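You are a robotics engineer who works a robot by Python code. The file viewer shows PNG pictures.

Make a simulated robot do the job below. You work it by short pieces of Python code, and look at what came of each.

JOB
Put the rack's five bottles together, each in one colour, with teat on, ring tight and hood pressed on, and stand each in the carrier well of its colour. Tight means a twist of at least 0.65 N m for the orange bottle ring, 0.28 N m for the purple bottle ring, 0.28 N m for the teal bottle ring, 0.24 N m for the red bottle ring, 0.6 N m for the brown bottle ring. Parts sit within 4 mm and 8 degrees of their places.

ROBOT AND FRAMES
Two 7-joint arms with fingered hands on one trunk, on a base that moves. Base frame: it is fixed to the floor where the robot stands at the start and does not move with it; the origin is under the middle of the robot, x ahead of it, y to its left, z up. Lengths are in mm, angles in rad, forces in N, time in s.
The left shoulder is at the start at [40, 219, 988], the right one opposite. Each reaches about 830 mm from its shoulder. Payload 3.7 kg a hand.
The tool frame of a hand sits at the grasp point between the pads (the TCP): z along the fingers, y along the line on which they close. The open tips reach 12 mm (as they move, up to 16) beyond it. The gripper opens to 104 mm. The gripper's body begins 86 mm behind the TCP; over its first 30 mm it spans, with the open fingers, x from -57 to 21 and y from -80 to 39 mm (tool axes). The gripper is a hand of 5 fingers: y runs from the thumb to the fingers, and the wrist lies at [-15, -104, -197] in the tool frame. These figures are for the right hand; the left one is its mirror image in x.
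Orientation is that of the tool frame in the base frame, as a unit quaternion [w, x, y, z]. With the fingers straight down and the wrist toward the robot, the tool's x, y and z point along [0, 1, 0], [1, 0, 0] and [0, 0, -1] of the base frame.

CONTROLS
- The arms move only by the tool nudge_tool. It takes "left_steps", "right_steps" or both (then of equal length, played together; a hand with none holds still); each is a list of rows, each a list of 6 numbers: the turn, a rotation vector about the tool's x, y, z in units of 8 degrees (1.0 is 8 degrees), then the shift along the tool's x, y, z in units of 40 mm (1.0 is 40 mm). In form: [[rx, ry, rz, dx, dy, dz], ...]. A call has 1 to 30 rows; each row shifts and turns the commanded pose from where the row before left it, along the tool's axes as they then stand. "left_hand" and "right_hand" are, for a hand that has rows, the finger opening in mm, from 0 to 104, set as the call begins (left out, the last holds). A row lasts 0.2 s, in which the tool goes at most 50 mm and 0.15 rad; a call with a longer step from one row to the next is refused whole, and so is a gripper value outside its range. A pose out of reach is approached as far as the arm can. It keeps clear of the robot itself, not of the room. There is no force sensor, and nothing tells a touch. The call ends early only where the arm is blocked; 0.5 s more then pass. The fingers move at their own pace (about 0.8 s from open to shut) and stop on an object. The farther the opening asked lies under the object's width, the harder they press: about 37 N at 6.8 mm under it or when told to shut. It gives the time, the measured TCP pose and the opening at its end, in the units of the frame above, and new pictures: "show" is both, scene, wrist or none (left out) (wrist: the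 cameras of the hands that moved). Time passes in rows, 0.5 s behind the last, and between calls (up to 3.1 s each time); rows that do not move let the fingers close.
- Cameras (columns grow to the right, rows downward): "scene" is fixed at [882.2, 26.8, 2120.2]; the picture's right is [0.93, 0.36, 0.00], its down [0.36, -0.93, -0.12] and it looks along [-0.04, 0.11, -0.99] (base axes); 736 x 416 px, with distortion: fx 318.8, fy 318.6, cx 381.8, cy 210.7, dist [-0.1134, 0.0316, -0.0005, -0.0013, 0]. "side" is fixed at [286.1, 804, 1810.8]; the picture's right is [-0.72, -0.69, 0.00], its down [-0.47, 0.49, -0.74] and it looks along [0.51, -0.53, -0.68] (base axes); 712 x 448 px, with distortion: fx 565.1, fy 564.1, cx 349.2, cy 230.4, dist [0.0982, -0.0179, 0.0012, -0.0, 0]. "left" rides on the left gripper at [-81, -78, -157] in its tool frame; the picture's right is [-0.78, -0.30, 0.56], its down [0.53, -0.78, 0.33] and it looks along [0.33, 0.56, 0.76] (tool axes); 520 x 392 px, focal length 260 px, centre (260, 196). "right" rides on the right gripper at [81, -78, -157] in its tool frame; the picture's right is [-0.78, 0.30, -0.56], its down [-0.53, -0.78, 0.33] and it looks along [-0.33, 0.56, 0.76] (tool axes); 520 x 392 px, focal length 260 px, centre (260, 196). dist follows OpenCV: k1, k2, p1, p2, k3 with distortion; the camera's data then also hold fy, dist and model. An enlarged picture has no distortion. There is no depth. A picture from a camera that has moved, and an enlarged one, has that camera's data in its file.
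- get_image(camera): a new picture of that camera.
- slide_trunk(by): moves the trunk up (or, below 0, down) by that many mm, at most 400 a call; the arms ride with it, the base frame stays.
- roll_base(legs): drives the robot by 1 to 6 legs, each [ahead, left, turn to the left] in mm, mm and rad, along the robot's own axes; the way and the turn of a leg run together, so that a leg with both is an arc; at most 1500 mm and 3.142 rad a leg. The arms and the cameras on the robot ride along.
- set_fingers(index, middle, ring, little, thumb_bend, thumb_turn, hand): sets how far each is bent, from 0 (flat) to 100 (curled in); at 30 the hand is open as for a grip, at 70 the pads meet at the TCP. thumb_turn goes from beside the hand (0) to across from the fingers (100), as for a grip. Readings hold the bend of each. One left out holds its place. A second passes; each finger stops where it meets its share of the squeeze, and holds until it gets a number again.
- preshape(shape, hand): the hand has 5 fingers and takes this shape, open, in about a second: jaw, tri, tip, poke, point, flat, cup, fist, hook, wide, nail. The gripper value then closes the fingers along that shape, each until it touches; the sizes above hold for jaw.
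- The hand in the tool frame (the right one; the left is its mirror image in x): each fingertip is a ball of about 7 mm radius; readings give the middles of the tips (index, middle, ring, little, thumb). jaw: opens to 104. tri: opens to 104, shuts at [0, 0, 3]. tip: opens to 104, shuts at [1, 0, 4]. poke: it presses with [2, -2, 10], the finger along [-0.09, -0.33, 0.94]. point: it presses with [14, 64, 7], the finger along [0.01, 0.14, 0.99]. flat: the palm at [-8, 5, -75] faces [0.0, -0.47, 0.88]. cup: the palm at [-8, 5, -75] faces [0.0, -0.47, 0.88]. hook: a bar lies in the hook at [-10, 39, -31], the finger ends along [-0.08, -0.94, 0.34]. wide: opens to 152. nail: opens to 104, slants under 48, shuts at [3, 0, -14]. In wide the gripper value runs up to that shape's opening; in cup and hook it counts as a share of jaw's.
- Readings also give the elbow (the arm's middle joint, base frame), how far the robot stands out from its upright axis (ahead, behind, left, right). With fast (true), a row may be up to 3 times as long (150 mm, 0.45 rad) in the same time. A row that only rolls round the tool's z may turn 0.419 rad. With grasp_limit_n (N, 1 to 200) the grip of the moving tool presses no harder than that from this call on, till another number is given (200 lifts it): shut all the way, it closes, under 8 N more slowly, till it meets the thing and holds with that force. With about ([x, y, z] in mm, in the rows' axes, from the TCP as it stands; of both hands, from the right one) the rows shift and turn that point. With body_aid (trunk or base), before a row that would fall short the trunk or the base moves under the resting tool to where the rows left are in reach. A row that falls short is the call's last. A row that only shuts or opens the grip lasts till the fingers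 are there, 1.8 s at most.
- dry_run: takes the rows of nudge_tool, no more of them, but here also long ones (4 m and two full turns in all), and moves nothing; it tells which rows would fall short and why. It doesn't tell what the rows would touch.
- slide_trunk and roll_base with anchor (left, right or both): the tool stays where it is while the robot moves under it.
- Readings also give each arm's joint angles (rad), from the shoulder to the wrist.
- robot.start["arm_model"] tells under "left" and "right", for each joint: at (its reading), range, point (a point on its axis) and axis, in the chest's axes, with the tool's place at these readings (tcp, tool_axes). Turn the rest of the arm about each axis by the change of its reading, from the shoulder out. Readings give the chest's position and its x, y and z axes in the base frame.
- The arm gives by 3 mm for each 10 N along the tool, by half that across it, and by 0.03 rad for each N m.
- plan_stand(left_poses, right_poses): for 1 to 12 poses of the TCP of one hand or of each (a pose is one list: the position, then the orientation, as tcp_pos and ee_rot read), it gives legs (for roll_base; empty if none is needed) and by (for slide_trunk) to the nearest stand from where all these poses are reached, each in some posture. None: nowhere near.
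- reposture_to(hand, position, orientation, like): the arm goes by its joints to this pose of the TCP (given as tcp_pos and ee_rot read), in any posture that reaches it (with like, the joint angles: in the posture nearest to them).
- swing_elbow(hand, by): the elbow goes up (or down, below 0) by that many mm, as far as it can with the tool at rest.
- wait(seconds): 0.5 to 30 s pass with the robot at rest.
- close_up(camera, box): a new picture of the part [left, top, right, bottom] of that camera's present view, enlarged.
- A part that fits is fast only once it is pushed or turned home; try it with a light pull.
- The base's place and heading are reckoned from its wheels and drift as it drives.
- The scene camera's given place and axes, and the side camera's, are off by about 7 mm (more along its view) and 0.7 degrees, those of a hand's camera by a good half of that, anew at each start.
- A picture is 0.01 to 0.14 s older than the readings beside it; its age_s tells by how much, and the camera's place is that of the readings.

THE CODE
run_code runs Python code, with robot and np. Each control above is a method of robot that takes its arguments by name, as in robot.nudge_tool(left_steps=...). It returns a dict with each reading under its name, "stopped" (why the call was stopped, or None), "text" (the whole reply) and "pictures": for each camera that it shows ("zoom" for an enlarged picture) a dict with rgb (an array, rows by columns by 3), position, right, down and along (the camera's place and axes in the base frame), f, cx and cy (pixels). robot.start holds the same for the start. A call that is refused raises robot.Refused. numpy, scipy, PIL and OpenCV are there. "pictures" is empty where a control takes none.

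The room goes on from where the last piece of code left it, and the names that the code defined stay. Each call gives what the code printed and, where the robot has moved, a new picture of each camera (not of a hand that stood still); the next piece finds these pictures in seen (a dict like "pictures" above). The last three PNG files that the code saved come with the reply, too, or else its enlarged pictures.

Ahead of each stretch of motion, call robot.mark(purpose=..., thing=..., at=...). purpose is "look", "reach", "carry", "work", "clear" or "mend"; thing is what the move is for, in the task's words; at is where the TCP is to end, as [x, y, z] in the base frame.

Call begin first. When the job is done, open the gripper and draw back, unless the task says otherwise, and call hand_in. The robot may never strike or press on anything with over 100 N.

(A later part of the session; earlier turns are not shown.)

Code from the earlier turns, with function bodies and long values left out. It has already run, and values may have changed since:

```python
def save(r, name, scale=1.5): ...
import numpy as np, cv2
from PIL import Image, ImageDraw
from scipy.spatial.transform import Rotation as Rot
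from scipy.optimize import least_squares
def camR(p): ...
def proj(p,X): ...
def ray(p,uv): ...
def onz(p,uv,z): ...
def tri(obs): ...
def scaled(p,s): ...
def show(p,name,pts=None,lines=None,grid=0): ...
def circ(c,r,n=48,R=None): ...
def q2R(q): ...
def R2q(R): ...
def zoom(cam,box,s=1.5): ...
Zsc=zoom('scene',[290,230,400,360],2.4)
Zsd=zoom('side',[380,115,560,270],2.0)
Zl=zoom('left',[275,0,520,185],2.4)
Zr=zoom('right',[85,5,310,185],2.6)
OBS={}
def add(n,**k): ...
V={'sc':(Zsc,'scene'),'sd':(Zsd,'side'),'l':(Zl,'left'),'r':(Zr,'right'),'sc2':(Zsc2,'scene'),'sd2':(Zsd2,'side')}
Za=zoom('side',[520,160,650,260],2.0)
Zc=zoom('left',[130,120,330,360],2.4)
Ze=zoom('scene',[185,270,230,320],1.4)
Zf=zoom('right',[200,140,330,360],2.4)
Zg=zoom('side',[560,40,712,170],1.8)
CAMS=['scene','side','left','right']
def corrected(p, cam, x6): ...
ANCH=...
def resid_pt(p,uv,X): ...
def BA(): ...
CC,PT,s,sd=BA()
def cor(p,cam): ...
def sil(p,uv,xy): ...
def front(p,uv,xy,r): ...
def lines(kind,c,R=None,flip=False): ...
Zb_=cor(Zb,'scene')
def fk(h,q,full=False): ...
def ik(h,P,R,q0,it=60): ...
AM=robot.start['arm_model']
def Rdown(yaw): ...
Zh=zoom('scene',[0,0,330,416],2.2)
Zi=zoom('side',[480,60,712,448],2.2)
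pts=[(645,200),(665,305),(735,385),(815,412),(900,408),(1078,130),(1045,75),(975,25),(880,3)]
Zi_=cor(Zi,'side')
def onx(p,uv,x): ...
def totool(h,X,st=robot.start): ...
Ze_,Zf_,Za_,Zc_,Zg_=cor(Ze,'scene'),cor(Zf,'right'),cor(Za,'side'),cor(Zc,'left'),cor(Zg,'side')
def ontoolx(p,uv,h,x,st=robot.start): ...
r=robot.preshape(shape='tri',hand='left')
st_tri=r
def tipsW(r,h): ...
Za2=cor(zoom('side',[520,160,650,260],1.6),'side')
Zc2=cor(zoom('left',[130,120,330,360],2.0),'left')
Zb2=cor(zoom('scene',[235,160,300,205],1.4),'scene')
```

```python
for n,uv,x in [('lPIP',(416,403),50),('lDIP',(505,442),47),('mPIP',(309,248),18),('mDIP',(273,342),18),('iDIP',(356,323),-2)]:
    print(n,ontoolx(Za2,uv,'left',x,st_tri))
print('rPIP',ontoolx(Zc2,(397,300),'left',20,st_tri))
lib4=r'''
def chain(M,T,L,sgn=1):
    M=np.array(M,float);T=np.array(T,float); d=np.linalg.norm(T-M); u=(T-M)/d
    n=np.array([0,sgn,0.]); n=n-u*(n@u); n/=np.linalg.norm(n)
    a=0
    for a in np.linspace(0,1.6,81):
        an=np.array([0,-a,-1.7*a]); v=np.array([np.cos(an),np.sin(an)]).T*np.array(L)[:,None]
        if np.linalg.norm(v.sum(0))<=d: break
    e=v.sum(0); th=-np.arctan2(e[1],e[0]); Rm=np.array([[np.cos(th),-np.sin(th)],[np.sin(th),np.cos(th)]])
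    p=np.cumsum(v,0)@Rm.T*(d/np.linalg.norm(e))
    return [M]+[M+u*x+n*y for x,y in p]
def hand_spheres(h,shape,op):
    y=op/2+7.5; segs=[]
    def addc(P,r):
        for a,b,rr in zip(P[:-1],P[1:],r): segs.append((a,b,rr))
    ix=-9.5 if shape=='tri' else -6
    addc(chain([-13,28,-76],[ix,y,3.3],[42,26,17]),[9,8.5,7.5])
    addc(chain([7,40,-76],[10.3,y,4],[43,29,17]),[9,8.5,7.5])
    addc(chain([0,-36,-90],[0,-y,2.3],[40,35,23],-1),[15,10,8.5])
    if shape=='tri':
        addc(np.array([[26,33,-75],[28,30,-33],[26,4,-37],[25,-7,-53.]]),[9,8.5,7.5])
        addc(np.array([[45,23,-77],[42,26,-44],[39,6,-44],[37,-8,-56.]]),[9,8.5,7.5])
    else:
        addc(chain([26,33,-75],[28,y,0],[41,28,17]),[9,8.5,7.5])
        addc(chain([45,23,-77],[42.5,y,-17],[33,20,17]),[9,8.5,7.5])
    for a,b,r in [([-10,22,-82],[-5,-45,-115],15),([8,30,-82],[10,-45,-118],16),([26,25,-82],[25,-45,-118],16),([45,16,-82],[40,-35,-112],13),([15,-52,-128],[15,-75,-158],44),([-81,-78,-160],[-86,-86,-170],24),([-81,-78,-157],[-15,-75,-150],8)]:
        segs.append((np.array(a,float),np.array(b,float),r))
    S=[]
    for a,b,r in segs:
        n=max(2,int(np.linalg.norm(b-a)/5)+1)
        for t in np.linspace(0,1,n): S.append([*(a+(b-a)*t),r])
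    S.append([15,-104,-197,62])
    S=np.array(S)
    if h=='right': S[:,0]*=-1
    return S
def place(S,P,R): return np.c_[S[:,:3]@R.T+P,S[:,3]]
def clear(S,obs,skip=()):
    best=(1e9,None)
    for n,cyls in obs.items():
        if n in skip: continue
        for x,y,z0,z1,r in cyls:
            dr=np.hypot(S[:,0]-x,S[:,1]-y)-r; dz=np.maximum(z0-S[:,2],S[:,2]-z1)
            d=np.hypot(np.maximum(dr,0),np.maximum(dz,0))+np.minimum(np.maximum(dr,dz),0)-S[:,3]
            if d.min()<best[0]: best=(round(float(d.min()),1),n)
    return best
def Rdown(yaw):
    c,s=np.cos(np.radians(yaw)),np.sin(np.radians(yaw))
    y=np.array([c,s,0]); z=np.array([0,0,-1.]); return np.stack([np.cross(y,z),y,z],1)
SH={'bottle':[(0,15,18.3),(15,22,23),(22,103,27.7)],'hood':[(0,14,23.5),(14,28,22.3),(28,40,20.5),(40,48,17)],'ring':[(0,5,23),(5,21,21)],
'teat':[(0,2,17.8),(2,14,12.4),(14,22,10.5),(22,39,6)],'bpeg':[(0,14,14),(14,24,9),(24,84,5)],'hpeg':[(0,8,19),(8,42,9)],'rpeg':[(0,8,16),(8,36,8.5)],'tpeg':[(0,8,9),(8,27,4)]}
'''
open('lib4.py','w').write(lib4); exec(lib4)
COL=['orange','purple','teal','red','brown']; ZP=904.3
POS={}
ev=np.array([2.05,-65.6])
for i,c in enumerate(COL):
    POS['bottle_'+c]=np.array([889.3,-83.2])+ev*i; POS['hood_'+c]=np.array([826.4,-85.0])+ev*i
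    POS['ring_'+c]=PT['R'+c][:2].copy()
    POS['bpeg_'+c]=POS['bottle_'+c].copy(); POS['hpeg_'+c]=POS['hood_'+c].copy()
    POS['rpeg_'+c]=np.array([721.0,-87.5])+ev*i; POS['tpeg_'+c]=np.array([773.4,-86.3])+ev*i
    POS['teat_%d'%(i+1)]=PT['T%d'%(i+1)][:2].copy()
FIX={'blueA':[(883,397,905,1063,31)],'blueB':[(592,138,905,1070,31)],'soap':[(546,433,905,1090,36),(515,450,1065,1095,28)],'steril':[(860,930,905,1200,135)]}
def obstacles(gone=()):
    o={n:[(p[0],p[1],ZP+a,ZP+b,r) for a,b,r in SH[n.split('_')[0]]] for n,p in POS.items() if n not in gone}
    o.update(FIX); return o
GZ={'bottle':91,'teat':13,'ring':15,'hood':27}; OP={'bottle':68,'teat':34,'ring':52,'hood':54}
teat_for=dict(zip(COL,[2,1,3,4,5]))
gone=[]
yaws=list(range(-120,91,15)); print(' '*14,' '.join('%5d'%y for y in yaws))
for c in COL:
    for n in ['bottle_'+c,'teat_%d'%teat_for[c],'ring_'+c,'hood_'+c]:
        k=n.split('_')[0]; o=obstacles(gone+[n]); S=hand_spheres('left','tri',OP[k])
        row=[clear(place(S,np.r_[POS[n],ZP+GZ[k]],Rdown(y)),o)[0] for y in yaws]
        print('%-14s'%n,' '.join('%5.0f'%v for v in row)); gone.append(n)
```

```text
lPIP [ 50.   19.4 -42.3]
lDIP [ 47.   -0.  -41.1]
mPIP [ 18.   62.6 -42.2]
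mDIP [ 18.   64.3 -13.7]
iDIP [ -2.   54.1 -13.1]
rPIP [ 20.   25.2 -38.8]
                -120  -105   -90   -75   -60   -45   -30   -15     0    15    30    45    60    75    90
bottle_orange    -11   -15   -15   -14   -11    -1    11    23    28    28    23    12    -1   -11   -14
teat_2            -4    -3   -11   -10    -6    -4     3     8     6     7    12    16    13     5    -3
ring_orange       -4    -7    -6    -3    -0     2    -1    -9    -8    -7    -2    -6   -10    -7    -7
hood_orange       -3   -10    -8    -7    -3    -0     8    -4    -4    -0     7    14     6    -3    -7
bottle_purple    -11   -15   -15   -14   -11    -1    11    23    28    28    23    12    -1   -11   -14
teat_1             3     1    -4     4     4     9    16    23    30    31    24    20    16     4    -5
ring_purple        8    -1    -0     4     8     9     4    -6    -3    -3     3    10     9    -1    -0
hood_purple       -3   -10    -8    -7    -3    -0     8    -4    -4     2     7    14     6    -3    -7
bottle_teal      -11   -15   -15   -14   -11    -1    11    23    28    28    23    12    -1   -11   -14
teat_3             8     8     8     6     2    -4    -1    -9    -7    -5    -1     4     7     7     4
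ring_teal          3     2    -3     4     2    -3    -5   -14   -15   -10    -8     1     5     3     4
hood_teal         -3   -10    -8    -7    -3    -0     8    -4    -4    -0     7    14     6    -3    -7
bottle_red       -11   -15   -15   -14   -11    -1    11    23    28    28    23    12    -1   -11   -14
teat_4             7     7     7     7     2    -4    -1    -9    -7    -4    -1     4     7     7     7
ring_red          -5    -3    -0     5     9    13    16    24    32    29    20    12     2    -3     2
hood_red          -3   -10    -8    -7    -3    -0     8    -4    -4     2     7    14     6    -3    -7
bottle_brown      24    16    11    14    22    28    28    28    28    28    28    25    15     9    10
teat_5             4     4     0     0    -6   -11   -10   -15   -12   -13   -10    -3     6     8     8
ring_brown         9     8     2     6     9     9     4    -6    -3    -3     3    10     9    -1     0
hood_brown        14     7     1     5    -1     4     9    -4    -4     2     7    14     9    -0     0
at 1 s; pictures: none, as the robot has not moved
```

```python
Zh_=cor(Zh,'scene')
print('shelf',[onz(Zh_,(228,162),z) for z in (700,900,1100)],[onz(Zh_,(335,222),z) for z in (300,500)],onz(Zh_,(430,290),0),'table',[onz(Zh_,(128,327),z) for z in (800,1000)])
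lib5=r'''
def chestT(bx,by,th,z): 
    c,s=np.cos(th),np.sin(th); return np.array([bx,by,z]),np.array([[c,-s,0],[s,c,0],[0,0,1.]])
def swivel(h,q,CR=np.eye(3)):
    P,R,pts,ax=fk(h,q,True); S,E,W=pts[1],pts[3],pts[5]
    u=(W-S)/np.linalg.norm(W-S); e=(E-S)-u*((E-S)@u); up=np.array([0,0,1.])-u*u[2]; up/=np.linalg.norm(up)
    side=np.cross(up,u)*(1 if h=='left' else -1)
    return np.degrees(np.arctan2(e@up,e@side))
def ik_sw(h,P,R,sw,q0):
    lo,hi=np.array(AM[h]['range']).T
    def f(q):
        p,r=fk(h,q); d=(swivel(h,q)-sw+180)%360-180
        return np.r_[(P-p)/10,Rot.from_matrix(R@r.T).as_rotvec()*20,d/30]
    s=least_squares(f,np.clip(q0,lo+1e-4,hi-1e-4),bounds=(lo,hi),xtol=1e-5,ftol=1e-5,max_nfev=60)
    return s.x,float(np.linalg.norm(s.fun[:6]))
def Rside(az,tilt):
    # right hand, index side up; z toward azimuth az, tilted down
    a,t=np.radians(az),np.radians(tilt)
    z=np.array([np.cos(a)*np.cos(t),np.sin(a)*np.cos(t),-np.sin(t)]); y=np.array([np.sin(a),-np.cos(a),0])
    return np.stack([np.cross(y,z),y,z],1)
'''
open('lib5.py','w').write(lib5); exec(lib5)
np.set_printoptions(precision=2)
C0,CR0=chestT(165,138,-np.pi/4,1222)
def test(h,P,R,sw,q0,C=C0,CR=CR0):
    q,e=ik_sw(h,CR.T@(np.array(P,float)-C),CR.T@R,sw,q0); pts=fk(h,q,True)[2]
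    return q,round(e,2),(CR@pts[3]+C).round(0),round(swivel(h,q))
qL=np.array(AM['left']['at']); qR=np.array(AM['right']['at'])
print('start swivel',swivel('left',qL),swivel('right',qR))
for n,P,y in [('bottle',[889,-83,998],-20),('lift',[889,-83,1095],-20),('teat',[773,-86,917],-100),('ring',[721,-87,919],-50),('hood',[826,-85,931],-30),('W',[605,-5,1000],-60)]:
    for sw in (-30,10,50): print(n,sw,*test('left',P,Rdown(y),sw,qL))
q=qL
for sw in (10,50):
  q=qL
  for y in list(range(-60,121,30))+list(range(-60,-271,-30)):
    if y==-60: q=qL
    o=test('left',[605,-5,1000],Rdown(y),sw,q); q=o[0]; print('screw',sw,y,*o)
for az in (30,50,73):
    for sw in (-70,-40,-10): print('hold',az,sw,*test('right',[605,-5,957],Rside(az,12),sw,qR))
```

```text
shelf [array([-834.3,  329. ,  700. ]), array([-595.5,  285.6,  900. ]), array([-356.6,  242.3, 1100. ])] [array([-917.9,  357.3,  300. ]), array([-722.1,  320.3,  500. ])] [-790.7  305.     0. ] table [array([-741.7, -110.1,  800. ]), array([-498.9,  -90.8, 1000. ])]
start swivel -14.988745599119389 -24.380218916802125
bottle -30 [ 1.19  0.64 -0.9   1.11  0.66 -1.32  0.75] 0.0 [ 650.  214. 1136.] -30
bottle 10 [ 1.63  0.72 -1.79  1.11  1.15 -1.03  1.  ] 0.0 [ 663.  226. 1233.] 10
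bottle 50 [ 1.97  0.53 -2.57  1.11  1.66 -0.67  1.08] 0.0 [ 641.  186. 1315.] 48
lift -30 [ 1.4   0.64 -0.95  1.08  0.75 -1.47  0.7 ] 0.0 [ 658.  205. 1190.] -30
lift 10 [ 1.83  0.7  -1.83  1.09  1.3  -1.15  0.9 ] 0.0 [ 657.  225. 1283.] 10
lift 50 [ 2.14  0.52 -2.57  1.08  1.84 -0.81  0.9 ] 0.01 [ 626.  196. 1360.] 47
teat -30 [ 0.97  0.71 -0.8   1.15  1.47 -1.2  -0.79] 0.0 [ 638.  254. 1093.] -30
teat 10 [ 1.45  0.82 -1.74  1.15  2.1  -0.82 -0.88] 0.0 [ 664.  260. 1191.] 10
teat 50 [ 1.8   0.67 -2.46  1.15  2.86 -0.62 -1.26] 0.03 [ 660.  220. 1264.] 43
ring -30 [ 0.77  0.75 -0.78  1.73  0.67 -1.27  0.61] 0.0 [ 620.  287. 1059.] -30
ring 10 [ 1.5   0.9  -1.82  1.73  0.9  -0.87  1.05] 0.0 [ 665.  283. 1202.] 10
ring 50 [ 1.98  0.64 -2.57  1.73  0.91 -0.5   1.5 ] 0.01 [ 650.  221. 1311.] 44
hood -30 [ 0.95  0.69 -0.83  1.38  0.61 -1.27  0.75] 0.0 [ 634.  249. 1085.] -30
hood 10 [ 1.5   0.8  -1.78  1.38  0.98 -0.94  1.1 ] 0.0 [ 665.  253. 1203.] 10
hood 50 [ 1.92  0.58 -2.57  1.38  1.28 -0.55  1.37] 0.0 [ 649.  199. 1300.] 47
W -30 [ 0.61  0.94 -0.54  2.33  0.86 -1.54  0.68] 0.0 [ 614.  354. 1073.] -30
W 10 [ 1.86  1.16 -2.    2.33  0.96 -1.01  1.1 ] 0.0 [ 647.  369. 1254.] 10
W 50 [ 2.32  0.96 -2.57  2.33  0.92 -0.76  1.35] 0.07 [ 634.  339. 1340.] 29
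screw 10 -60 [ 1.86  1.16 -2.    2.33  0.96 -1.01  1.1 ] 0.0 [ 647.  369. 1254.] 10
screw 10 -30 [ 1.77  0.98 -1.91  2.36  0.88 -1.45  1.73] 0.0 [ 661.  312. 1254.] 10
screw 10 0 [ 1.72  0.78 -1.84  2.25  1.05 -1.79  2.24] 0.0 [ 664.  247. 1254.] 10
screw 10 30 [ 1.7   0.64 -1.81  2.06  1.31 -1.97  2.68] 0.0 [ 658.  201. 1252.] 10
screw 10 60 [ 1.99  0.44 -2.2   1.82  1.81 -1.71  3.  ] 0.55 [ 626.  159. 1333.] 33
screw 10 90 [ 2.13  0.24 -2.57  1.54  2.34 -1.55  3.  ] 2.46 [ 586.  120. 1373.] 55
screw 10 120 [ 1.98  0.32 -2.57  1.22  2.57 -1.73  3.  ] 7.6 [ 613.  127. 1330.] 53
screw 10 -60 [ 1.86  1.16 -2.    2.33  0.96 -1.01  1.1 ] 0.0 [ 647.  369. 1254.] 10
screw 10 -90 [ 1.89  1.22 -2.03  2.17  1.44 -0.74  0.21] 0.0 [ 641.  387. 1253.] 10
screw 10 -120 [ 1.82  1.16 -1.96  1.96  2.02 -0.85 -0.72] 0.0 [ 649.  366. 1250.] 10
screw 10 -150 [ 1.74  1.01 -1.88  1.74  2.26 -1.17 -1.31] 0.0 [ 660.  320. 1247.] 10
screw 10 -180 [ 1.69  0.84 -1.83  1.56  2.3  -1.49 -1.74] 0.0 [ 665.  266. 1244.] 10
screw 10 -210 [ 1.66  0.69 -1.8   1.47  2.21 -1.75 -2.11] 0.0 [ 662.  219. 1242.] 10
screw 10 -240 [ 1.66  0.59 -1.79  1.5   2.05 -1.93 -2.47] 0.0 [ 655.  187. 1242.] 10
screw 10 -270 [ 1.68  0.55 -1.81  1.63  1.84 -2.01 -2.84] 0.0 [ 651.  173. 1249.] 11
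screw 50 -60 [ 2.32  0.96 -2.57  2.33  0.92 -0.76  1.35] 0.07 [ 634.  339. 1340.] 29
screw 50 -30 [ 2.32  0.68 -2.57  2.36  0.94 -1.05  2.05] 0.04 [ 623.  264. 1383.] 40
screw 50 0 [ 2.32  0.42 -2.54  2.25  1.29 -1.19  2.49] 0.0 [ 593.  189. 1410.] 50
screw 50 30 [ 2.24  0.32 -2.47  2.06  1.65 -1.36  2.74] 0.0 [ 587.  153. 1399.] 50
screw 50 60 [ 2.17  0.28 -2.46  1.83  1.97 -1.48  2.97] 0.0 [ 587.  133. 1384.] 50
screw 50 90 [ 2.13  0.24 -2.57  1.54  2.34 -1.55  3.  ] 2.46 [ 586.  119. 1373.] 55
screw 50 120 [ 1.98  0.31 -2.57  1.22  2.57 -1.73  3.  ] 7.6 [ 612.  126. 1329.] 53
screw 50 -60 [ 2.32  0.96 -2.57  2.33  0.92 -0.76  1.35] 0.07 [ 634.  339. 1340.] 29
screw 50 -90 [ 2.31  1.06 -2.57  2.17  1.53 -0.49  0.24] 0.07 [ 634.  364. 1322.] 26
screw 50 -120 [ 2.26  0.97 -2.57  1.96  2.4  -0.61 -0.99] 0.05 [ 639.  337. 1330.] 30
screw 50 -150 [ 2.19  0.79 -2.57  1.74  2.74 -0.94 -1.66] 0.03 [ 642.  282. 1342.] 38
screw 50 -180 [ 2.12  0.6  -2.57  1.56  2.79 -1.24 -2.1 ] 0.01 [ 636.  220. 1348.] 44
screw 50 -210 [ 2.09  0.44 -2.57  1.47  2.7  -1.45 -2.47] 0.0 [ 621.  169. 1353.] 49
screw 50 -240 [ 2.08  0.34 -2.52  1.5   2.49 -1.55 -2.79] 0.0 [ 608.  141. 1356.] 50
screw 50 -270 [ 2.04  0.36 -2.36  1.63  2.15 -1.64 -3.  ] 0.08 [ 612.  141. 1348.] 42
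hold 30 -70 [-0.18 -0.4  -0.53  1.74 -2.86  0.43 -2.41] 1.07 [108.  75. 936.] -121
hold 30 -40 [-0.18 -0.4  -0.53  1.74 -2.86  0.43 -2.4 ] 1.08 [108.  74. 936.] -121
hold 30 -10 [-0.15 -0.37 -0.54  1.73 -2.86  0.42 -2.36] 1.34 [106.  64. 932.] -118
hold 50 -70 [ 0.32  0.06 -0.89  1.69 -2.7   0.43 -1.84] 0.0 [ 114. -127.  926.] -70
hold 50 -40 [ 0.44  0.15 -1.04  1.68 -2.86  0.38 -1.52] 0.22 [ 120. -167.  941.] -59
hold 50 -10 [ 0.48  0.17 -1.07  1.68 -2.86  0.37 -1.47] 0.52 [ 122. -178.  947.] -55
hold 73 -70 [ 0.46 -0.   -0.73  1.42 -1.74  0.75 -2.78] 0.0 [ 157. -143.  946.] -70
hold 73 -40 [ 0.73  0.19 -1.17  1.42 -1.33  0.4  -2.81] 0.0 [ 161. -225.  993.] -40
hold 73 -10 [ 0.9   0.24 -1.42  1.43 -0.94  0.23 -3.  ] 0.19 [ 174. -257. 1030.] -24
at 1 s; pictures: none, as the robot has not moved
```

```python
TILT=12; HG=58   # right grip height above the bottle's bottom
uR=np.array([np.cos(np.radians(TILT)),0,-np.sin(np.radians(TILT))])   # bottle axis (to the neck) in right tool axes
def ss_clear(A,B):
    d=np.linalg.norm(A[:,None,:3]-B[None,:,:3],axis=2)-A[:,None,3]-B[None,:,3]; return d.min()
SR=hand_spheres('right','jaw',58); SRo=hand_spheres('right','jaw',80); SLb=hand_spheres('left','tri',56); SLo=hand_spheres('left','tri',72)
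def left_in_right(roll,depth=10):
    z=uR; y0=np.array([np.sin(np.radians(TILT)),0,np.cos(np.radians(TILT))])
    y=Rot.from_rotvec(z*np.radians(roll)).apply(y0); return -uR*(HG-depth),np.stack([np.cross(y,z),y,z],1)
for roll in range(-180,180,15):
    P,R=left_in_right(roll)
    print(roll,[round(ss_clear(a,place(b,P,R))) for a,b in [(SR,SLb),(SRo,SLb),(SR,SLo)]],end='; ')
```

```text
-180 [15, 25, 18]; -165 [5, 16, 7]; -150 [-3, 8, -3]; -135 [-4, 3, -8]; -120 [-3, 6, -6]; -105 [-5, 2, -7]; -90 [1, 5, 3]; -75 [2, 5, 5]; -60 [7, 10, 11]; -45 [14, 18, 19]; -30 [22, 26, 27]; -15 [29, 35, 35]; 0 [23, 33, 25]; 15 [14, 24, 15]; 30 [5, 15, 5]; 45 [-2, 8, -5]; 60 [-4, 4, -7]; 75 [2, 6, 1]; 90 [3, 7, 4]; 105 [8, 11, 10]; 120 [14, 18, 17]; 135 [22, 26, 25]; 150 [29, 35, 33]; 165 [24, 34, 29];
at 1 s; pictures: none, as the robot has not moved
```

```python
def ang(A,B): return np.degrees(np.linalg.norm(Rot.from_matrix(A.T@B).as_rotvec()))
def tochest(P,R,C=None,CR=None):
    C=C0 if C is None else C; CR=CR0 if CR is None else CR
    return CR.T@(np.array(P,float)-C),CR.T@R
def margin(h,q):
    lo,hi=np.array(AM[h]['range']).T; return np.minimum(q-lo,hi-q).min()
Rhold=Rside(75,TILT)
qLift=test('left',[889,-83,1095],Rdown(-20),0,qL)[0]
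qHold={'A':test('right',[605,-5,957],Rhold,-45,qR)[0],'B':test('right',[605,-5,957],Rhold,-45,[.7,.2,-1.1,1.4,1.7,-.5,.3])[0]}
print(qHold)
res=[]
for H in ([640,-60,1090],[680,-100,1110],[600,-150,1100]):
  for d in range(-150,1,15):
    for e in (-20,0,20):
      u=np.array([np.cos(np.radians(d))*np.cos(np.radians(e)),np.sin(np.radians(d))*np.cos(np.radians(e)),np.sin(np.radians(e))])
      ax=np.cross([0,0,1],u); R1=Rot.from_rotvec(ax/np.linalg.norm(ax)*np.arccos(u[2])).as_matrix()@Rhold
      for rho in range(-75,76,15):
        RR=Rot.from_rotvec(u*np.radians(rho)).as_matrix()@R1
        aR=ang(RR,Rhold)
        for roll in (-35,-15,5,130,150,170):
            p,r=left_in_right(roll); RL=RR@r; PL=np.array(H)+RR@p
            aL=ang(RL,Rdown(-20))
            if aL>125 or aR>125: continue
            res.append((max(aL,aR),tuple(H),d,e,rho,roll,aL,aR,RR,PL,RL))
print(len(res))
out=[]; cacheR={}
for m,H,d,e,rho,roll,aL,aR,RR,PL,RL in sorted(res,key=lambda x:x[0])[:900]:
    ql,el=ik('left',*tochest(PL,RL),qLift,25)
    if el>2e-3 or margin('left',ql)<.12: continue
    key=(H,d,e,rho)
    if key not in cacheR: cacheR[key]={b:ik('right',*tochest(H,RR),qHold[b],25) for b in 'AB'}
    for b in 'AB':
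        qr,er=cacheR[key][b]
        if er>2e-3 or margin('right',qr)<.1: continue
        out.append((np.abs(ql-qLift).sum()+np.abs(qr-qHold[b]).sum(),b,H,d,e,rho,roll,round(aL),round(aR),ql,qr))
out.sort(key=lambda x:x[0])
for b in 'AB':
    for o in [o for o in out if o[1]==b][:10]: print(round(o[0],1),*o[1:])
```

```text
{'A': array([ 0.69,  0.15, -1.09,  1.39, -1.35,  0.5 , -2.85]), 'B': array([ 0.69,  0.15, -1.09,  1.39,  1.79, -0.5 ,  0.29])}
3174
8.4 A (600, -150, 1100) -75 -20 0 5 75 110 [ 1.08  1.07 -1.61  2.38 -0.85 -1.16  2.27] [ 0.45  0.14 -0.77  1.53 -0.43  0.37 -2.02]
8.4 A (600, -150, 1100) -120 0 -60 5 104 104 [ 0.68  1.03 -1.09  1.73  0.82  0.75  1.11] [ 0.23 -0.11 -0.76  1.8  -0.78 -0.49 -2.53]
8.6 A (600, -150, 1100) -120 0 -60 -15 97 104 [ 0.55  1.07 -0.93  1.89  0.99  0.45  1.21] [ 0.23 -0.11 -0.76  1.8  -0.78 -0.49 -2.53]
8.6 A (600, -150, 1100) -75 0 0 5 94 90 [ 0.85  0.94 -1.6   2.13 -1.41 -1.33  2.6 ] [ 0.54  0.17 -0.77  1.42 -0.55  0.55 -2.16]
8.6 A (600, -150, 1100) -75 0 0 -15 90 90 [ 0.86  0.88 -1.61  2.2  -1.19 -1.47  2.72] [ 0.54  0.17 -0.77  1.42 -0.55  0.55 -2.16]
8.6 A (600, -150, 1100) -75 0 0 -35 90 90 [ 0.91  0.82 -1.61  2.29 -0.94 -1.6   2.87] [ 0.54  0.17 -0.77  1.42 -0.55  0.55 -2.16]
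8.7 A (600, -150, 1100) -120 0 -60 -35 92 104 [ 0.33  1.02 -0.59  2.01  1.15  0.05  1.31] [ 0.23 -0.11 -0.76  1.8  -0.78 -0.49 -2.53]
8.8 A (680, -100, 1110) -75 -20 0 -15 71 110 [ 1.13  1.29 -1.56  2.38 -0.63 -1.08  2.59] [ 0.55 -0.13 -0.77  1.24 -0.48  0.38 -2.1 ]
8.8 A (600, -150, 1100) -60 0 15 5 91 91 [ 1.    0.73 -1.81  2.14 -1.27 -1.73  2.3 ] [ 0.69  0.16 -0.82  1.2  -0.52  0.88 -2.05]
8.9 A (600, -150, 1100) -60 0 0 5 90 90 [ 1.01  0.66 -1.8   2.16 -1.15 -1.87  2.45] [ 0.8   0.33 -0.96  1.4  -0.7   0.68 -1.71]
8.4 B (600, -150, 1100) -75 -20 0 5 75 110 [ 1.08  1.07 -1.61  2.38 -0.85 -1.16  2.27] [ 0.45  0.14 -0.78  1.53  2.71 -0.37  1.12]
8.4 B (600, -150, 1100) -120 0 -60 5 104 104 [ 0.68  1.03 -1.09  1.73  0.82  0.75  1.11] [ 0.23 -0.11 -0.76  1.8   2.36  0.49  0.61]
8.6 B (600, -150, 1100) -120 0 -60 -15 97 104 [ 0.55  1.07 -0.93  1.89  0.99  0.45  1.21] [ 0.23 -0.11 -0.76  1.8   2.36  0.49  0.61]
8.6 B (600, -150, 1100) -75 0 0 5 94 90 [ 0.85  0.94 -1.6   2.13 -1.41 -1.33  2.6 ] [ 0.54  0.17 -0.77  1.42  2.59 -0.55  0.98]
8.6 B (600, -150, 1100) -75 0 0 -15 90 90 [ 0.86  0.88 -1.61  2.2  -1.19 -1.47  2.72] [ 0.54  0.17 -0.77  1.42  2.59 -0.55  0.98]
8.6 B (600, -150, 1100) -75 0 0 -35 90 90 [ 0.91  0.82 -1.61  2.29 -0.94 -1.6   2.87] [ 0.54  0.17 -0.77  1.42  2.59 -0.55  0.98]
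8.7 B (600, -150, 1100) -120 0 -60 -35 92 104 [ 0.33  1.02 -0.59  2.01  1.15  0.05  1.31] [ 0.23 -0.11 -0.76  1.8   2.36  0.49  0.61]
8.8 B (680, -100, 1110) -75 -20 0 -15 71 110 [ 1.13  1.29 -1.56  2.38 -0.63 -1.08  2.59] [ 0.55 -0.13 -0.77  1.24  2.66 -0.38  1.04]
8.8 B (600, -150, 1100) -60 0 15 5 91 91 [ 1.    0.73 -1.81  2.14 -1.27 -1.73  2.3 ] [ 0.68  0.16 -0.82  1.2   2.63 -0.88  1.09]
8.9 B (600, -150, 1100) -60 0 0 5 90 90 [ 1.01  0.66 -1.8   2.16 -1.15 -1.87  2.45] [ 0.8   0.33 -0.96  1.4   2.45 -0.68  1.43]
at 1 s; pictures: none, as the robot has not moved
```

```python
def brief(r,hs=('left','right')):
    print('t',r['t'],'stopped',r['stopped'],'base',r['robot x, y, heading'],'chest',r['chest position'],'trunk',r['trunk travel left (down, up)'])
    for h in hs:
        print(' ',h,r[h+'_tcp_pos'],r[h+'_ee_rot'],'grip',r[h+'_grip_width'],'q',r[h+'_joint angles'],'elbow',r[h+'_elbow'])
robot.mark(purpose='reach',thing='orange bottle',at=[889,-83,998])
r=robot.slide_trunk(by=230); brief(r)
r=robot.roll_base(legs=[[98,197,-np.pi/4]]); print(r['text']); ST=r
```

```text
t 4.3 stopped None base [-2.0, -2.8, -0.001] chest [2.2, -1.8, 1213.9] trunk [-455.0, 16.0]
  left [487.9, 51.7, 1422.1] [-0.001, 0.708, 0.707, 0.001] grip 101.7 q [2.178, 0.143, -1.014, 1.033, 1.23, -2.016, 0.803] elbow [291.7, 247.3, 1404.8]
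  right [418.8, -273.8, 1443.3] [-0.001, 0.708, 0.706, 0.001] grip 103.9 q [2.4, 0.737, -1.271, 1.307, -1.546, 2.014, -2.545] elbow [204.1, -418.1, 1402.4]
t: 6.9
left_tcp_pos: [536.7, -174.4, 1421.6]
left_ee_rot: [-0.001, 0.926, 0.378, 0.001]
left_grip_width: 101.7
left_shape: tri
left_bend: [31.0, 30.0, 95.0, 96.0, 30.0, 97.0]
left_fingertips: [[-9.5, 58.1, 3.1], [10.1, 58.3, 4.2], [25.2, -6.5, -54.4], [37.6, -8.0, -60.7], [0.3, -60.2, 1.4]]
left_joint angles: [2.18, 0.141, -1.014, 1.03, 1.23, -2.016, 0.799]
left_elbow: [539.4, 101.4, 1405.2]
right_tcp_pos: [253.7, -350.4, 1442.1]
right_ee_rot: [0.0, 0.926, 0.377, 0.001]
right_grip_width: 103.9
right_shape: jaw
right_bend: [30.0, 30.0, 30.0, 30.0, 30.0, 97.0]
right_fingertips: [[6.1, 57.8, 2.8], [-11.0, 59.5, 4.7], [-28.3, 59.1, 0.2], [-43.0, 57.6, -19.4], [-0.2, -59.1, 2.1]]
right_joint angles: [2.402, 0.738, -1.269, 1.307, -1.546, 2.016, -2.545]
right_elbow: [0.4, -298.6, 1399.8]
trunk travel left (down, up): [-452.0, 19.0]
robot x, y, heading: [155.2, 136.7, -0.798]
stands out: [564.0, 304.0, 324.0, 494.0]
chest position: [157.7, 135.6, 1213.6]
chest axes: [[0.6993, -0.7149, -0.0019], [0.7149, 0.6993, 0.0019], [0.0, -0.0027, 1.0]]
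at 7 s; pictures: scene, right, left, side
```

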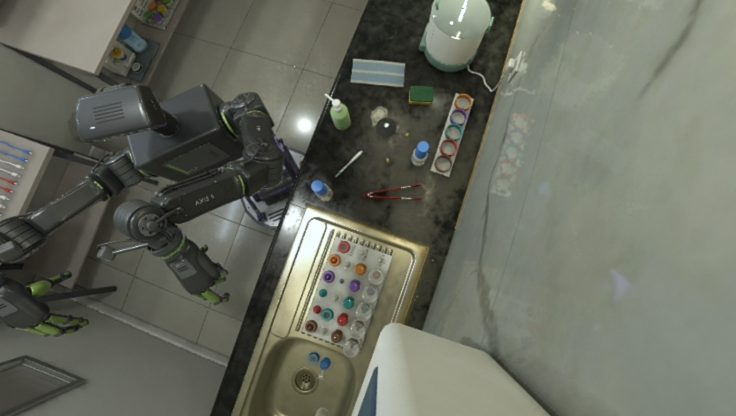

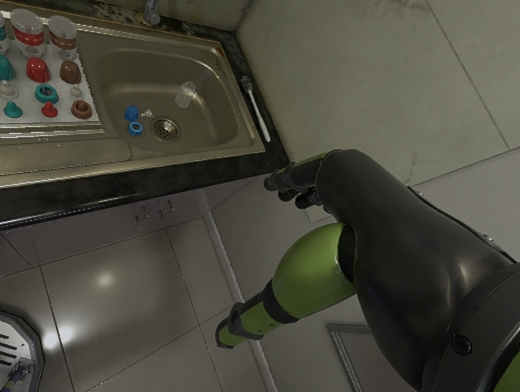

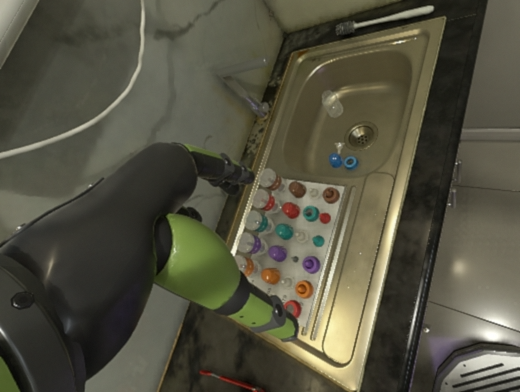

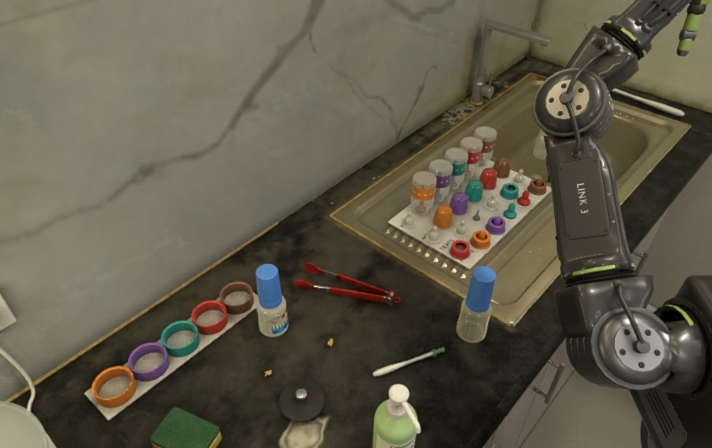

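```python
lib6=r'''
from scipy.ndimage import map_coordinates, gaussian_filter, gaussian_filter1d
from scipy.spatial import ConvexHull
DR=np.zeros(3)   # world = Rz(DR[2]) * (reckoned - PIV) + PIV + DR[:2]
PIV=np.array([780.,-150,0])
def Rz(a): c,s=np.cos(a),np.sin(a); return np.array([[c,-s,0],[s,c,0],[0,0,1.]])
def r2w(X,dr=None):
    dr=DR if dr is None else dr
    return (np.array(X,float)-PIV)@Rz(dr[2]).T+PIV+[dr[0],dr[1],0]
def w2r(X,dr=None):
    dr=DR if dr is None else dr
    return (np.array(X,float)-PIV-[dr[0],dr[1],0])@Rz(dr[2])+PIV
def worldcam(p,cam,cc=None,dr=None):
    cc=CC if cc is None else cc; dr=DR if dr is None else dr
    q=corrected(p,cam,cc[CAMS.index(cam)])
    if cam in ('left','right'):
        q['position']=r2w(q['position'],dr)
        for k in ('right','down','along'): q[k]=Rz(dr[2])@q[k]
    q['raw']=p; q['cam']=cam
    return q
FULL={}
def refresh(cams=('left','right','side','scene')):
    for c in cams: FULL[c]=robot.get_image(camera=c)['pictures'][c]
def view(cam,X,size,s=1.0):
    p=worldcam(FULL[cam],cam); X=np.array(X,float); uv=proj(p,X)[0]; H,W=p['rgb'].shape[:2]
    d=(X-p['position'])@p['along']; hh=max(size/2*p['f']/d,H/12+1); hw=hh*W/H
    u=np.clip(uv[0],min(hw,W/2),max(W-hw,W/2)); v=np.clip(uv[1],min(hh,H/2),max(H-hh,H/2))
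    box=[int(max(0,u-hw)),int(max(0,v-hh)),int(min(W,u+hw)),int(min(H,v+hh))]
    z=robot.close_up(camera=cam,box=box)['pictures']['zoom']
    return worldcam(scaled(z,s) if s!=1 else z,cam)
def axisR(a):
    a=np.array(a,float); a/=np.linalg.norm(a); t=np.array([1.,0,0]) if abs(a[0])<.9 else np.array([0,1.,0])
    y=np.cross(a,t); y/=np.linalg.norm(y); return np.stack([np.cross(y,a),y,a],1)
def hullpts(p,pr,c,R,n=90):
    # local 3D points on the outline of a convex body of revolution, with picture normals
    a=np.linspace(0,2*np.pi,120,endpoint=False); pr=np.array(pr,float)
    L=np.concatenate([np.stack([r*np.cos(a),r*np.sin(a),z+0*a],1) for r,z in pr])
    uv=proj(p,L@R.T+c); v=ConvexHull(uv).vertices; v=np.r_[v,v[0]]
    seg=np.diff(uv[v],axis=0); ln=np.linalg.norm(seg,axis=1); cum=np.r_[0,np.cumsum(ln)]
    s=np.linspace(0,cum[-1],n,endpoint=False); i=np.searchsorted(cum,s,'right')-1; t=((s-cum[i])/ln[i])[:,None]
    N=np.stack([seg[i,1],-seg[i,0]],1)/ln[i,None]
    return L[v[i]]*(1-t)+L[v[i+1]]*t,N
def circpts(p,r,z,c,R,n=48):
    a=np.linspace(0,2*np.pi,n,endpoint=False); f=lambda a,r:np.stack([r*np.cos(a),r*np.sin(a),z+0*a],1)
    L=f(a,r); T=proj(p,f(a+.01,r)@R.T+c)-proj(p,f(a-.01,r)@R.T+c); N=np.stack([T[:,1],-T[:,0]],1); N/=np.linalg.norm(N,axis=1)[:,None]
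    N*=np.sign(((proj(p,f(a,r+.1)@R.T+c)-proj(p,L@R.T+c))*N).sum(1))[:,None]
    return L,N
def feat(p,wl=.25):
    key='feat%g'%wl
    raw=p.get('raw',p)
    if key not in raw:
        I=gaussian_filter(p['rgb'].astype(float),(1,1,0))+8; S=I.sum(2)
        raw[key]=np.stack([(I[...,0]-I[...,1])/S*3,(I[...,1]-I[...,2])/S*3,np.log(S)*wl*3],2)
    return raw[key]
def edges(p,X,N,wmm,wl=.25,thr=.03):
    F=feat(p,wl); uv=proj(p,X); d=(X-p['position'])@p['along']; k=float(np.median(p['f']/d)); w=max(3,int(wmm*k))
    s=np.arange(-w-3,w+4); G=uv[:,None,:]+s[None,:,None]*N[:,None,:]; H,W=F.shape[:2]
    ok=(G[...,0].min(1)>0)&(G[...,0].max(1)<W-1)&(G[...,1].min(1)>0)&(G[...,1].max(1)<H-1)
    A=np.stack([map_coordinates(F[...,c],[G[...,1],G[...,0]],order=1,mode='nearest') for c in range(3)],2)
    g=np.linalg.norm(gaussian_filter1d(A,1.0,axis=1,order=1),axis=2)
    gw=g*np.exp(-(s/w)**2*.7); gw[:,:3]=0; gw[:,-3:]=0; j=gw.argmax(1).clip(1,len(s)-2); I=np.arange(len(j))
    a,b,c=g[I,j-1],g[I,j],g[I,j+1]; off=np.clip((a-c)/(2*(a-2*b+c)-1e-9),-1,1)
    ok&=b>thr
    return uv+(s[j]+off)[:,None]*N,ok,k
def occluded(p,X,S,pad=1.5):
    o=p['position']; D=X-o; L=np.linalg.norm(D,axis=1); D=D/L[:,None]; Cc=S[:,:3]-o
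    t=D@Cc.T; d2=(Cc**2).sum(1)[None]-t**2
    near=np.linalg.norm(Cc,axis=1)>S[:,3]+8
    return ((d2<(S[:,3]+pad)**2)&(t>0)&(t<L[:,None]+3)&near[None]).any(1)
def drawfit(p,name,sets,s=1.0):
    im=Image.fromarray(p['rgb']).convert('RGB')
    if s!=1: im=im.resize((int(im.width*s),int(im.height*s)),Image.LANCZOS)
    d=ImageDraw.Draw(im)
    for uv,col in sets:
        for u,v in (np.array(uv).reshape(-1,2)+.5)*s-.5: d.ellipse([u-1,v-1,u+1,v+1],fill=col)
    if name: im.save(name)
    return im
def montage(ims,name,cols=2):
    w=max(i.width for i in ims); h=max(i.height for i in ims); rows=(len(ims)+cols-1)//cols
    M=Image.new('RGB',(w*cols,h*rows))
    for k,i in enumerate(ims): M.paste(i,((k%cols)*w,(k//cols)*h))
    M.save(name)
'''
open('lib6.py','w').write(lib6); exec(lib6)
PR={'ring':[(22.3,0.3),(23.1,1.5),(23.1,3),(20.1,19.7),(19.3,21)],
'hood':[(23.5,0),(23.1,10),(21.3,24),(19.3,36),(17.6,42),(14.5,46),(10,47.5)],
'rpeg':[(16,0),(16,3),(8.5,25),(3,36)]}
refresh()
ims=[]
for cam,X,sz in [('left',[770,-130,920],190),('left',[770,-290,920],190),('right',[770,-250,920],220),('scene',[780,-200,920],300)]:
    p=view(cam,X,sz,1.4 if cam!='scene' else 1.0); sets=[]
    for c in COL:
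        for k in ('ring','hood'):
            cc=np.r_[POS[k+'_'+c],ZP]; L,N=hullpts(p,PR[k],cc,np.eye(3),50); sets.append((proj(p,L+cc),(0,255,0)))
    ims.append(drawfit(p,None,sets))
montage(ims,'a.png')
```

```text
at 7 s; pictures: a.png
```

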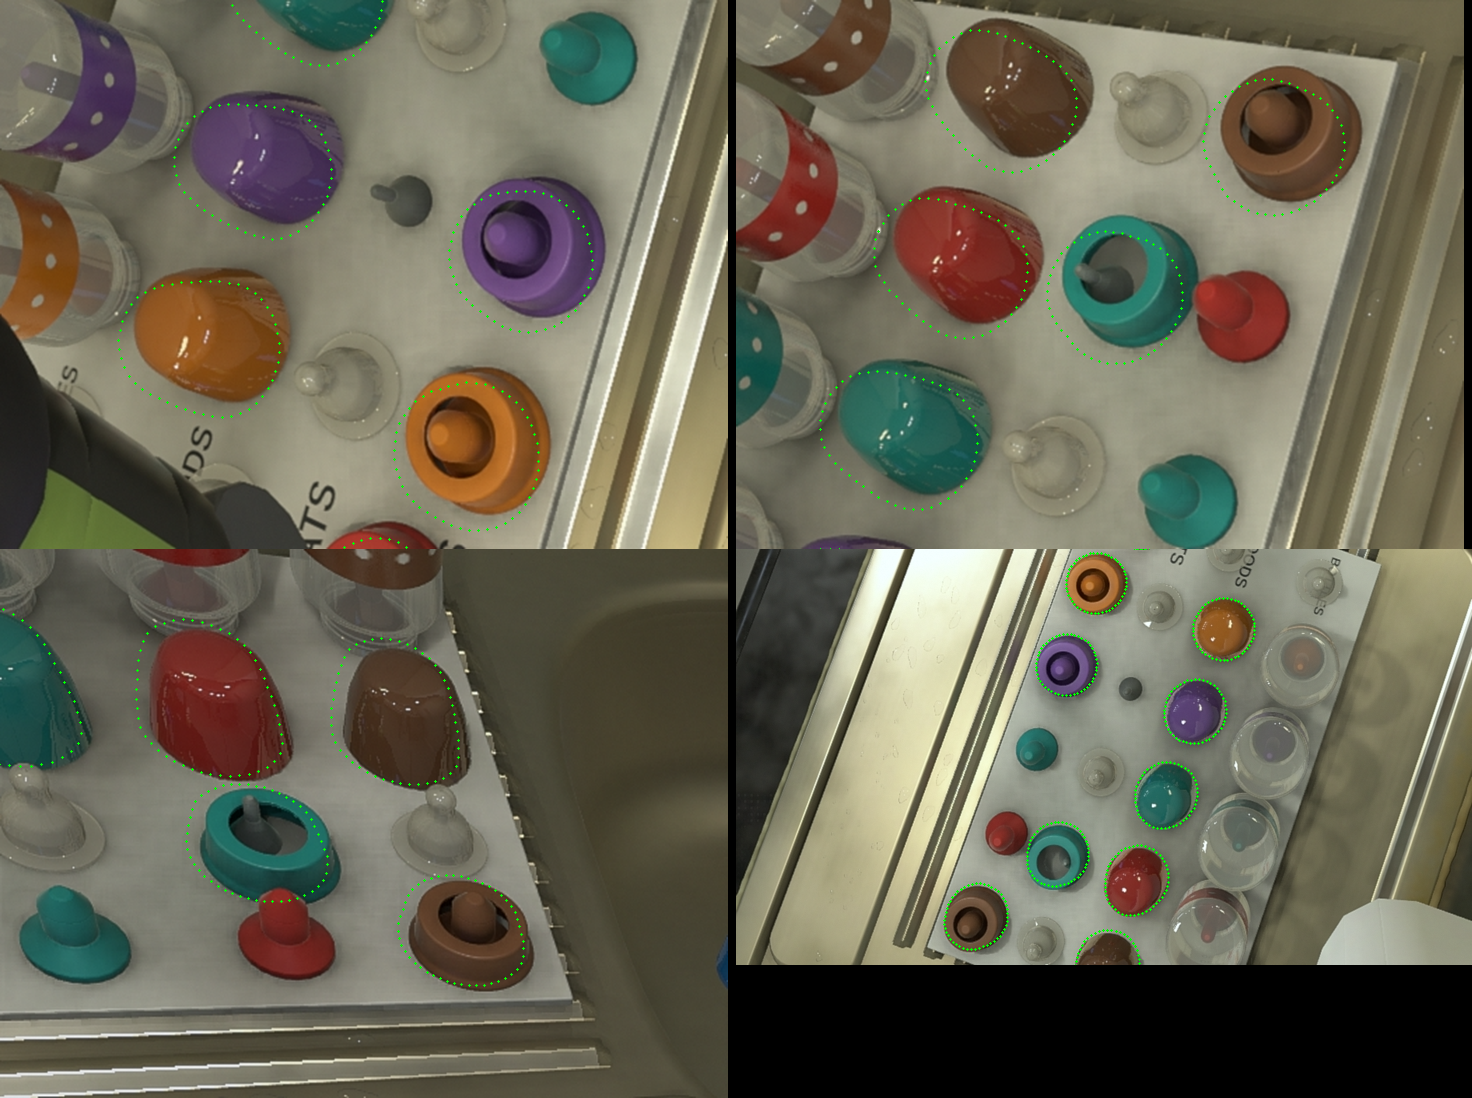

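```python
lib7=r'''
OB=[]   # dict(cam,stand,pose,o,R,xy,name or X,sig)
def addobs(p,cam,uv,name=None,X=None,sig=.5,stand=None):
    raw=p.get('raw',p); o,d=ray(raw,uv); R=camR(raw); c=R@d
    OB.append(dict(cam=CAMS.index(cam),stand=(STAND if stand is None else stand) if cam in ('left','right') else 0,
        pose=(cam,)+tuple(np.round(o,1))+tuple(np.round(R[2],4)) if cam in ('left','right') else None,o=o,R=R,xy=c[:2]/c[2],name=name,X=X,sig=sig))
def rotv(v,X):
    th=np.linalg.norm(v,axis=1)[:,None]+1e-12; k=v/th
    return X*np.cos(th)+np.cross(k,X)*np.sin(th)+k*(k*X).sum(1)[:,None]*(1-np.cos(th))
def BA2(verbose=True):
    global CC,DR,DRS
    names=sorted({o['name'] for o in OB if o['name']}); poses=[None]+sorted({o['pose'] for o in OB if o['pose']}); ns=STAND+1
    ci=np.array([o['cam'] for o in OB]); si=np.array([o['stand'] for o in OB]); pi=np.array([poses.index(o['pose']) for o in OB])
    ni=np.array([names.index(o['name']) if o['name'] else -1 for o in OB]); an=ni<0
    XA=np.array([o['X'] if o['X'] is not None else np.zeros(3) for o in OB]); O=np.array([o['o'] for o in OB]); R=np.array([o['R'] for o in OB]); xy=np.array([o['xy'] for o in OB]); sg=np.array([o['sig'] for o in OB])
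    hand=ci>=2; si=np.where(an&hand,0,si); pi=np.where(an&hand,0,pi)
    gr=[[names.index(n) for n in g if n in names] for g in GROUPS]
    n1=24; n2=n1+3*(ns-1); n3=n2+6*(len(poses)-1)
    def f(x,robust=True):
        C=x[:24].reshape(4,6); D=np.vstack([np.zeros(3),x[n1:n2].reshape(-1,3)]); Pn=np.vstack([np.zeros(6),x[n2:n3].reshape(-1,6)]); X=x[n3:].reshape(-1,3)
        Y=np.where(an[:,None],XA,X[ni]); d=D[si]; Y=Y-PIV-np.c_[d[:,:2],0*d[:,0]]
        Y=rotv(np.c_[0*d[:,:2],-d[:,2]],Y)+PIV
        c=np.einsum('nij,nj->ni',R,Y-O)-C[ci,3:]-Pn[pi,3:]; c=rotv(C[ci,:3]+Pn[pi,:3],c)
        e=(c[:,:2]-xy*c[:,2:])/sg[:,None]
        if not robust: return e*sg[:,None]
        e=np.sign(e)*np.sqrt(4*np.log1p(e*e/4))
        s=np.array([1,1,.55,.55])[:,None]
        r=[e.ravel(),(C[:,:3]/(np.radians(.5)*s)).ravel(),(C[:,3:]/(np.array([5,5,8])*s)).ravel(),(D[1:]/[20,20,.02]).ravel(),(Pn[1:]/([.0012]*3+[.35]*3)).ravel()]
        for g in gr:
            if len(g)>1: r.append((X[g,2]-X[g,2].mean())/.4)
        return np.concatenate(r)
    while len(DRS)<ns: DRS.append(DRS[-1].copy())
    x0=np.r_[CC.ravel(),np.array(DRS[1:ns]).ravel(),np.zeros(n3-n2),np.array([PT[n] for n in names]).ravel()]
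    xs=np.r_[np.tile([.003]*3+[1]*3,4),np.tile([1,1,.002],ns-1),np.tile([.002]*3+[1]*3,len(poses)-1),np.ones(3*len(names))]
    s=least_squares(f,x0,x_scale=xs,max_nfev=25)
    CC=s.x[:24].reshape(4,6); DRS=[np.zeros(3)]+list(s.x[n1:n2].reshape(-1,3)); DR=DRS[STAND].copy()
    PT.update(dict(zip(names,s.x[n3:].reshape(-1,3))))
    e=f(s.x,False)
    if verbose:
        sd=np.sqrt(np.diag(np.linalg.inv(s.jac.T@s.jac)))
        for i,c in enumerate(CAMS): print(c,np.degrees(CC[i,:3]).round(2),CC[i,3:].round(1),'sd',np.degrees(sd[6*i:6*i+3]).round(2),sd[6*i+3:6*i+6].round(1),'rms',np.sqrt((e[ci==i]**2).mean()).round(2))
        print('drift',DR[:2],round(DR[2],4))
        print('outliers',[(OB[i]['name'],CAMS[ci[i]],si[i],e[i].round(1).tolist()) for i in np.where(np.abs(e/sg[:,None]).max(1)>3.5)[0]])
    return e
def measure(p,pr,c,ref,R=None,S=None,ws=(7,3,1.5),circs=(),wl=.25,ret=False):
    R=np.eye(3) if R is None else R; c=np.array(c,float).copy(); E=np.stack([p['right'],p['down']],1); infl=0
    for w in ws:
        L,N=hullpts(p,pr,c,R,120); hull=np.ones(len(L))
        for r_,z_ in circs:
            l,n=circpts(p,r_,z_,c,R); L=np.vstack([L,l]); N=np.vstack([N,n]); hull=np.r_[hull,np.zeros(len(l))]
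        X=L@R.T+c; uv,ok,k=edges(p,X,N,w,wl)
        if S is not None: ok&=~occluded(p,X,S)
        if ok.sum()<50: return None
        res=lambda x:(((proj(p,X+E@x[:2])-uv)*N).sum(1)/k+x[2]*hull)[ok]
        s=least_squares(lambda x:np.r_[res(x),x[2]*2],[0,0,0],loss='cauchy',f_scale=max(.25,w/6)); c+=E@s.x[:2]
    good=(np.abs(res(s.x))<.6).sum()/len(L)
    out=dict(uv=proj(p,c+R@np.array([0,0,ref]))[0],good=good,infl=s.x[2],c=c,sets=[(proj(p,L@R.T+c),(0,255,0)),(uv[ok],(255,0,255))])
    return out
'''
open('lib7.py','w').write(lib7); exec(lib7)
STAND=0; DRS=[np.zeros(3)]
for n,o in OBS.items():
    for v,uv in o: addobs(V[v][0],V[v][1],uv,name=n,sig=.6)
for v,uv,Xi in ANCH: addobs(V[v][0],V[v][1],uv,X=Xi,sig=1.5)
for c in COL: PT['H'+c]=np.r_[POS['hood_'+c],ZP+24]
PT['Pteal']=np.r_[724.8,-218.7,ZP+10]; PT['Pred']=np.r_[726.9,-284.3,ZP+10]
GROUPS=[['C1','C2'],['T1','T2','T3','T4','T5'],['Rred','Rorange','Rpurple','Rbrown','Rteal'],['W'+c for c in COL],['K1','K2'],['H'+c for c in COL]]
def scan(p,cam,stand=None,S=None,names=None,sig=.4,ws=(8,3,1.5),ming=.6):
    sets=[]; out=[]
    for c in COL:
        for k,pre,ref,ci in (('ring','R',21,[(12.8,21)]),('hood','H',24,[])):
            n=pre+c
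            if names is not None and n not in names: continue
            m=measure(p,PR[k],PT[n]-[0,0,ref],ref,circs=ci,S=S,ws=ws)
            if m and m['good']>ming:
                addobs(p,cam,m['uv'],name=n,sig=sig,stand=stand); sets+=m['sets']; out.append((n,round(m['good'],2),round(m['infl'],2)))
    print(cam,out); return sets
for z,cam in ((Zsc,'scene'),(Zsd,'side'),(Zl,'left'),(Zr,'right')): scan(worldcam(z,cam),cam,0,ws=(3,1.5),sig=.5)
STAND=1; DR=np.array([4.,5,0]); DRS.append(DR.copy()); ims=[]
for cam,X,sz in [('left',[770,-130,920],190),('left',[770,-290,920],190),('right',[770,-250,920],220)]:
    p=view(cam,X,sz,1.4); ims.append(drawfit(p,None,scan(p,cam)))
montage(ims,'a.png'); e=BA2()
for n in PT: 
    if n[0] in 'HRTCW': print(n,PT[n],end='; ')
```

```text
scene [('Rorange', np.float64(0.8), np.float64(-0.12)), ('Horange', np.float64(0.78), np.float64(0.02)), ('Rpurple', np.float64(0.81), np.float64(-0.14)), ('Hpurple', np.float64(0.75), np.float64(-0.56)), ('Rteal', np.float64(0.98), np.float64(-0.14)), ('Hteal', np.float64(0.69), np.float64(-0.61)), ('Rred', np.float64(0.85), np.float64(-0.27)), ('Hred', np.float64(0.68), np.float64(-0.96)), ('Rbrown', np.float64(0.89), np.float64(-0.14)), ('Hbrown', np.float64(0.66), np.float64(-0.92))]
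side [('Rorange', np.float64(0.87), np.float64(-0.09)), ('Horange', np.float64(0.85), np.float64(-0.66)), ('Rpurple', np.float64(0.83), np.float64(-0.13)), ('Hpurple', np.float64(0.78), np.float64(-0.72)), ('Rteal', np.float64(0.82), np.float64(-0.3)), ('Hteal', np.float64(0.72), np.float64(-0.82)), ('Rred', np.float64(0.86), np.float64(-0.19)), ('Hred', np.float64(0.72), np.float64(-0.93)), ('Rbrown', np.float64(0.65), np.float64(-0.06))]
left [('Rorange', np.float64(0.85), np.float64(-0.34)), ('Horange', np.float64(0.91), np.float64(-0.81)), ('Rpurple', np.float64(0.85), np.float64(-0.36)), ('Hpurple', np.float64(0.96), np.float64(-0.83)), ('Rteal', np.float64(0.76), np.float64(-0.49)), ('Hteal', np.float64(0.88), np.float64(-1.13)), ('Rred', np.float64(0.78), np.float64(-0.59)), ('Hred', np.float64(0.71), np.float64(-0.9))]
right [('Rorange', np.float64(0.88), np.float64(-0.09)), ('Horange', np.float64(0.83), np.float64(-0.74)), ('Rpurple', np.float64(0.89), np.float64(-0.12)), ('Hpurple', np.float64(0.89), np.float64(-0.76)), ('Rteal', np.float64(0.67), np.float64(-0.32)), ('Hteal', np.float64(0.86), np.float64(-0.78)), ('Rred', np.float64(0.74), np.float64(-0.29)), ('Hred', np.float64(0.89), np.float64(-1.05)), ('Rbrown', np.float64(0.84), np.float64(-0.22)), ('Hbrown', np.float64(0.66), np.float64(-0.65))]
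left [('Rorange', np.float64(1.0), np.float64(-0.2)), ('Horange', np.float64(0.96), np.float64(-0.85)), ('Rpurple', np.float64(1.0), np.float64(-0.19)), ('Hpurple', np.float64(0.95), np.float64(-0.78))]
left [('Rteal', np.float64(0.97), np.float64(-0.25)), ('Hteal', np.float64(0.9), np.float64(-0.84)), ('Hred', np.float64(0.82), np.float64(-0.91)), ('Rbrown', np.float64(0.98), np.float64(-0.15)), ('Hbrown', np.float64(0.88), np.float64(-0.72))]
right [('Rteal', np.float64(0.86), np.float64(-0.05)), ('Hred', np.float64(0.92), np.float64(-0.81)), ('Rbrown', np.float64(0.93), np.float64(0.01)), ('Hbrown', np.float64(0.83), np.float64(-0.79))]
scene [ 0.36  0.1  -0.36] [-9.   3.8 -9.8] sd [0.14 0.18 0.13] [3.3 3.  2.8] rms 0.59
side [ 0.06 -0.52 -0.24] [-5.6 -0.4  2.2] sd [0.13 0.12 0.14] [2.4 2.1 3.7] rms 0.38
left [ 0.35 -0.11 -0.07] [3.5 1.4 0.3] sd [0.15 0.14 0.12] [0.9 0.9 1.2] rms 0.52
right [ 0.11  0.01 -0.29] [-0.3 -1.7 -1.4] sd [0.15 0.12 0.12] [0.9 0.9 1.2] rms 0.64
drift [2.65 4.54] 0.0057
outliers [('Rteal', 'right', np.int64(0), [3.1, 1.3]), ('Rbrown', 'right', np.int64(0), [0.2, 2.5])]
C1 [690.59  -3.07 904.38]; C2 [921.69   3.55 904.51]; T1 [881.53 -25.52 937.44]; T2 [807.01 -25.91 937.44]; T3 [773.14 -86.52 937.39]; T4 [ 776.66 -218.22  937.43]; T5 [ 779.98 -349.39  937.46]; Rred [736.3  -29.06 925.19]; Rorange [721.03 -88.15 925.26]; Rpurple [ 722.94 -153.98  925.22]; Rteal [ 769.61 -288.03  925.12]; Rbrown [ 728.53 -351.4   925.37]; Worange [973.2  680.61 933.75]; Wpurple [975.12 612.92 933.78]; Wteal [976.74 545.38 933.79]; Wred [978.76 477.56 933.79]; Wbrown [980.55 409.69 933.85]; Horange [825.82 -85.32 927.88]; Hpurple [ 827.32 -151.01  928.08]; Hteal [ 829.15 -216.66  928.  ]; Hred [ 831.25 -282.63  928.  ]; Hbrown [ 833.17 -348.48  928.13];
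at 7 s; pictures: a.png
```

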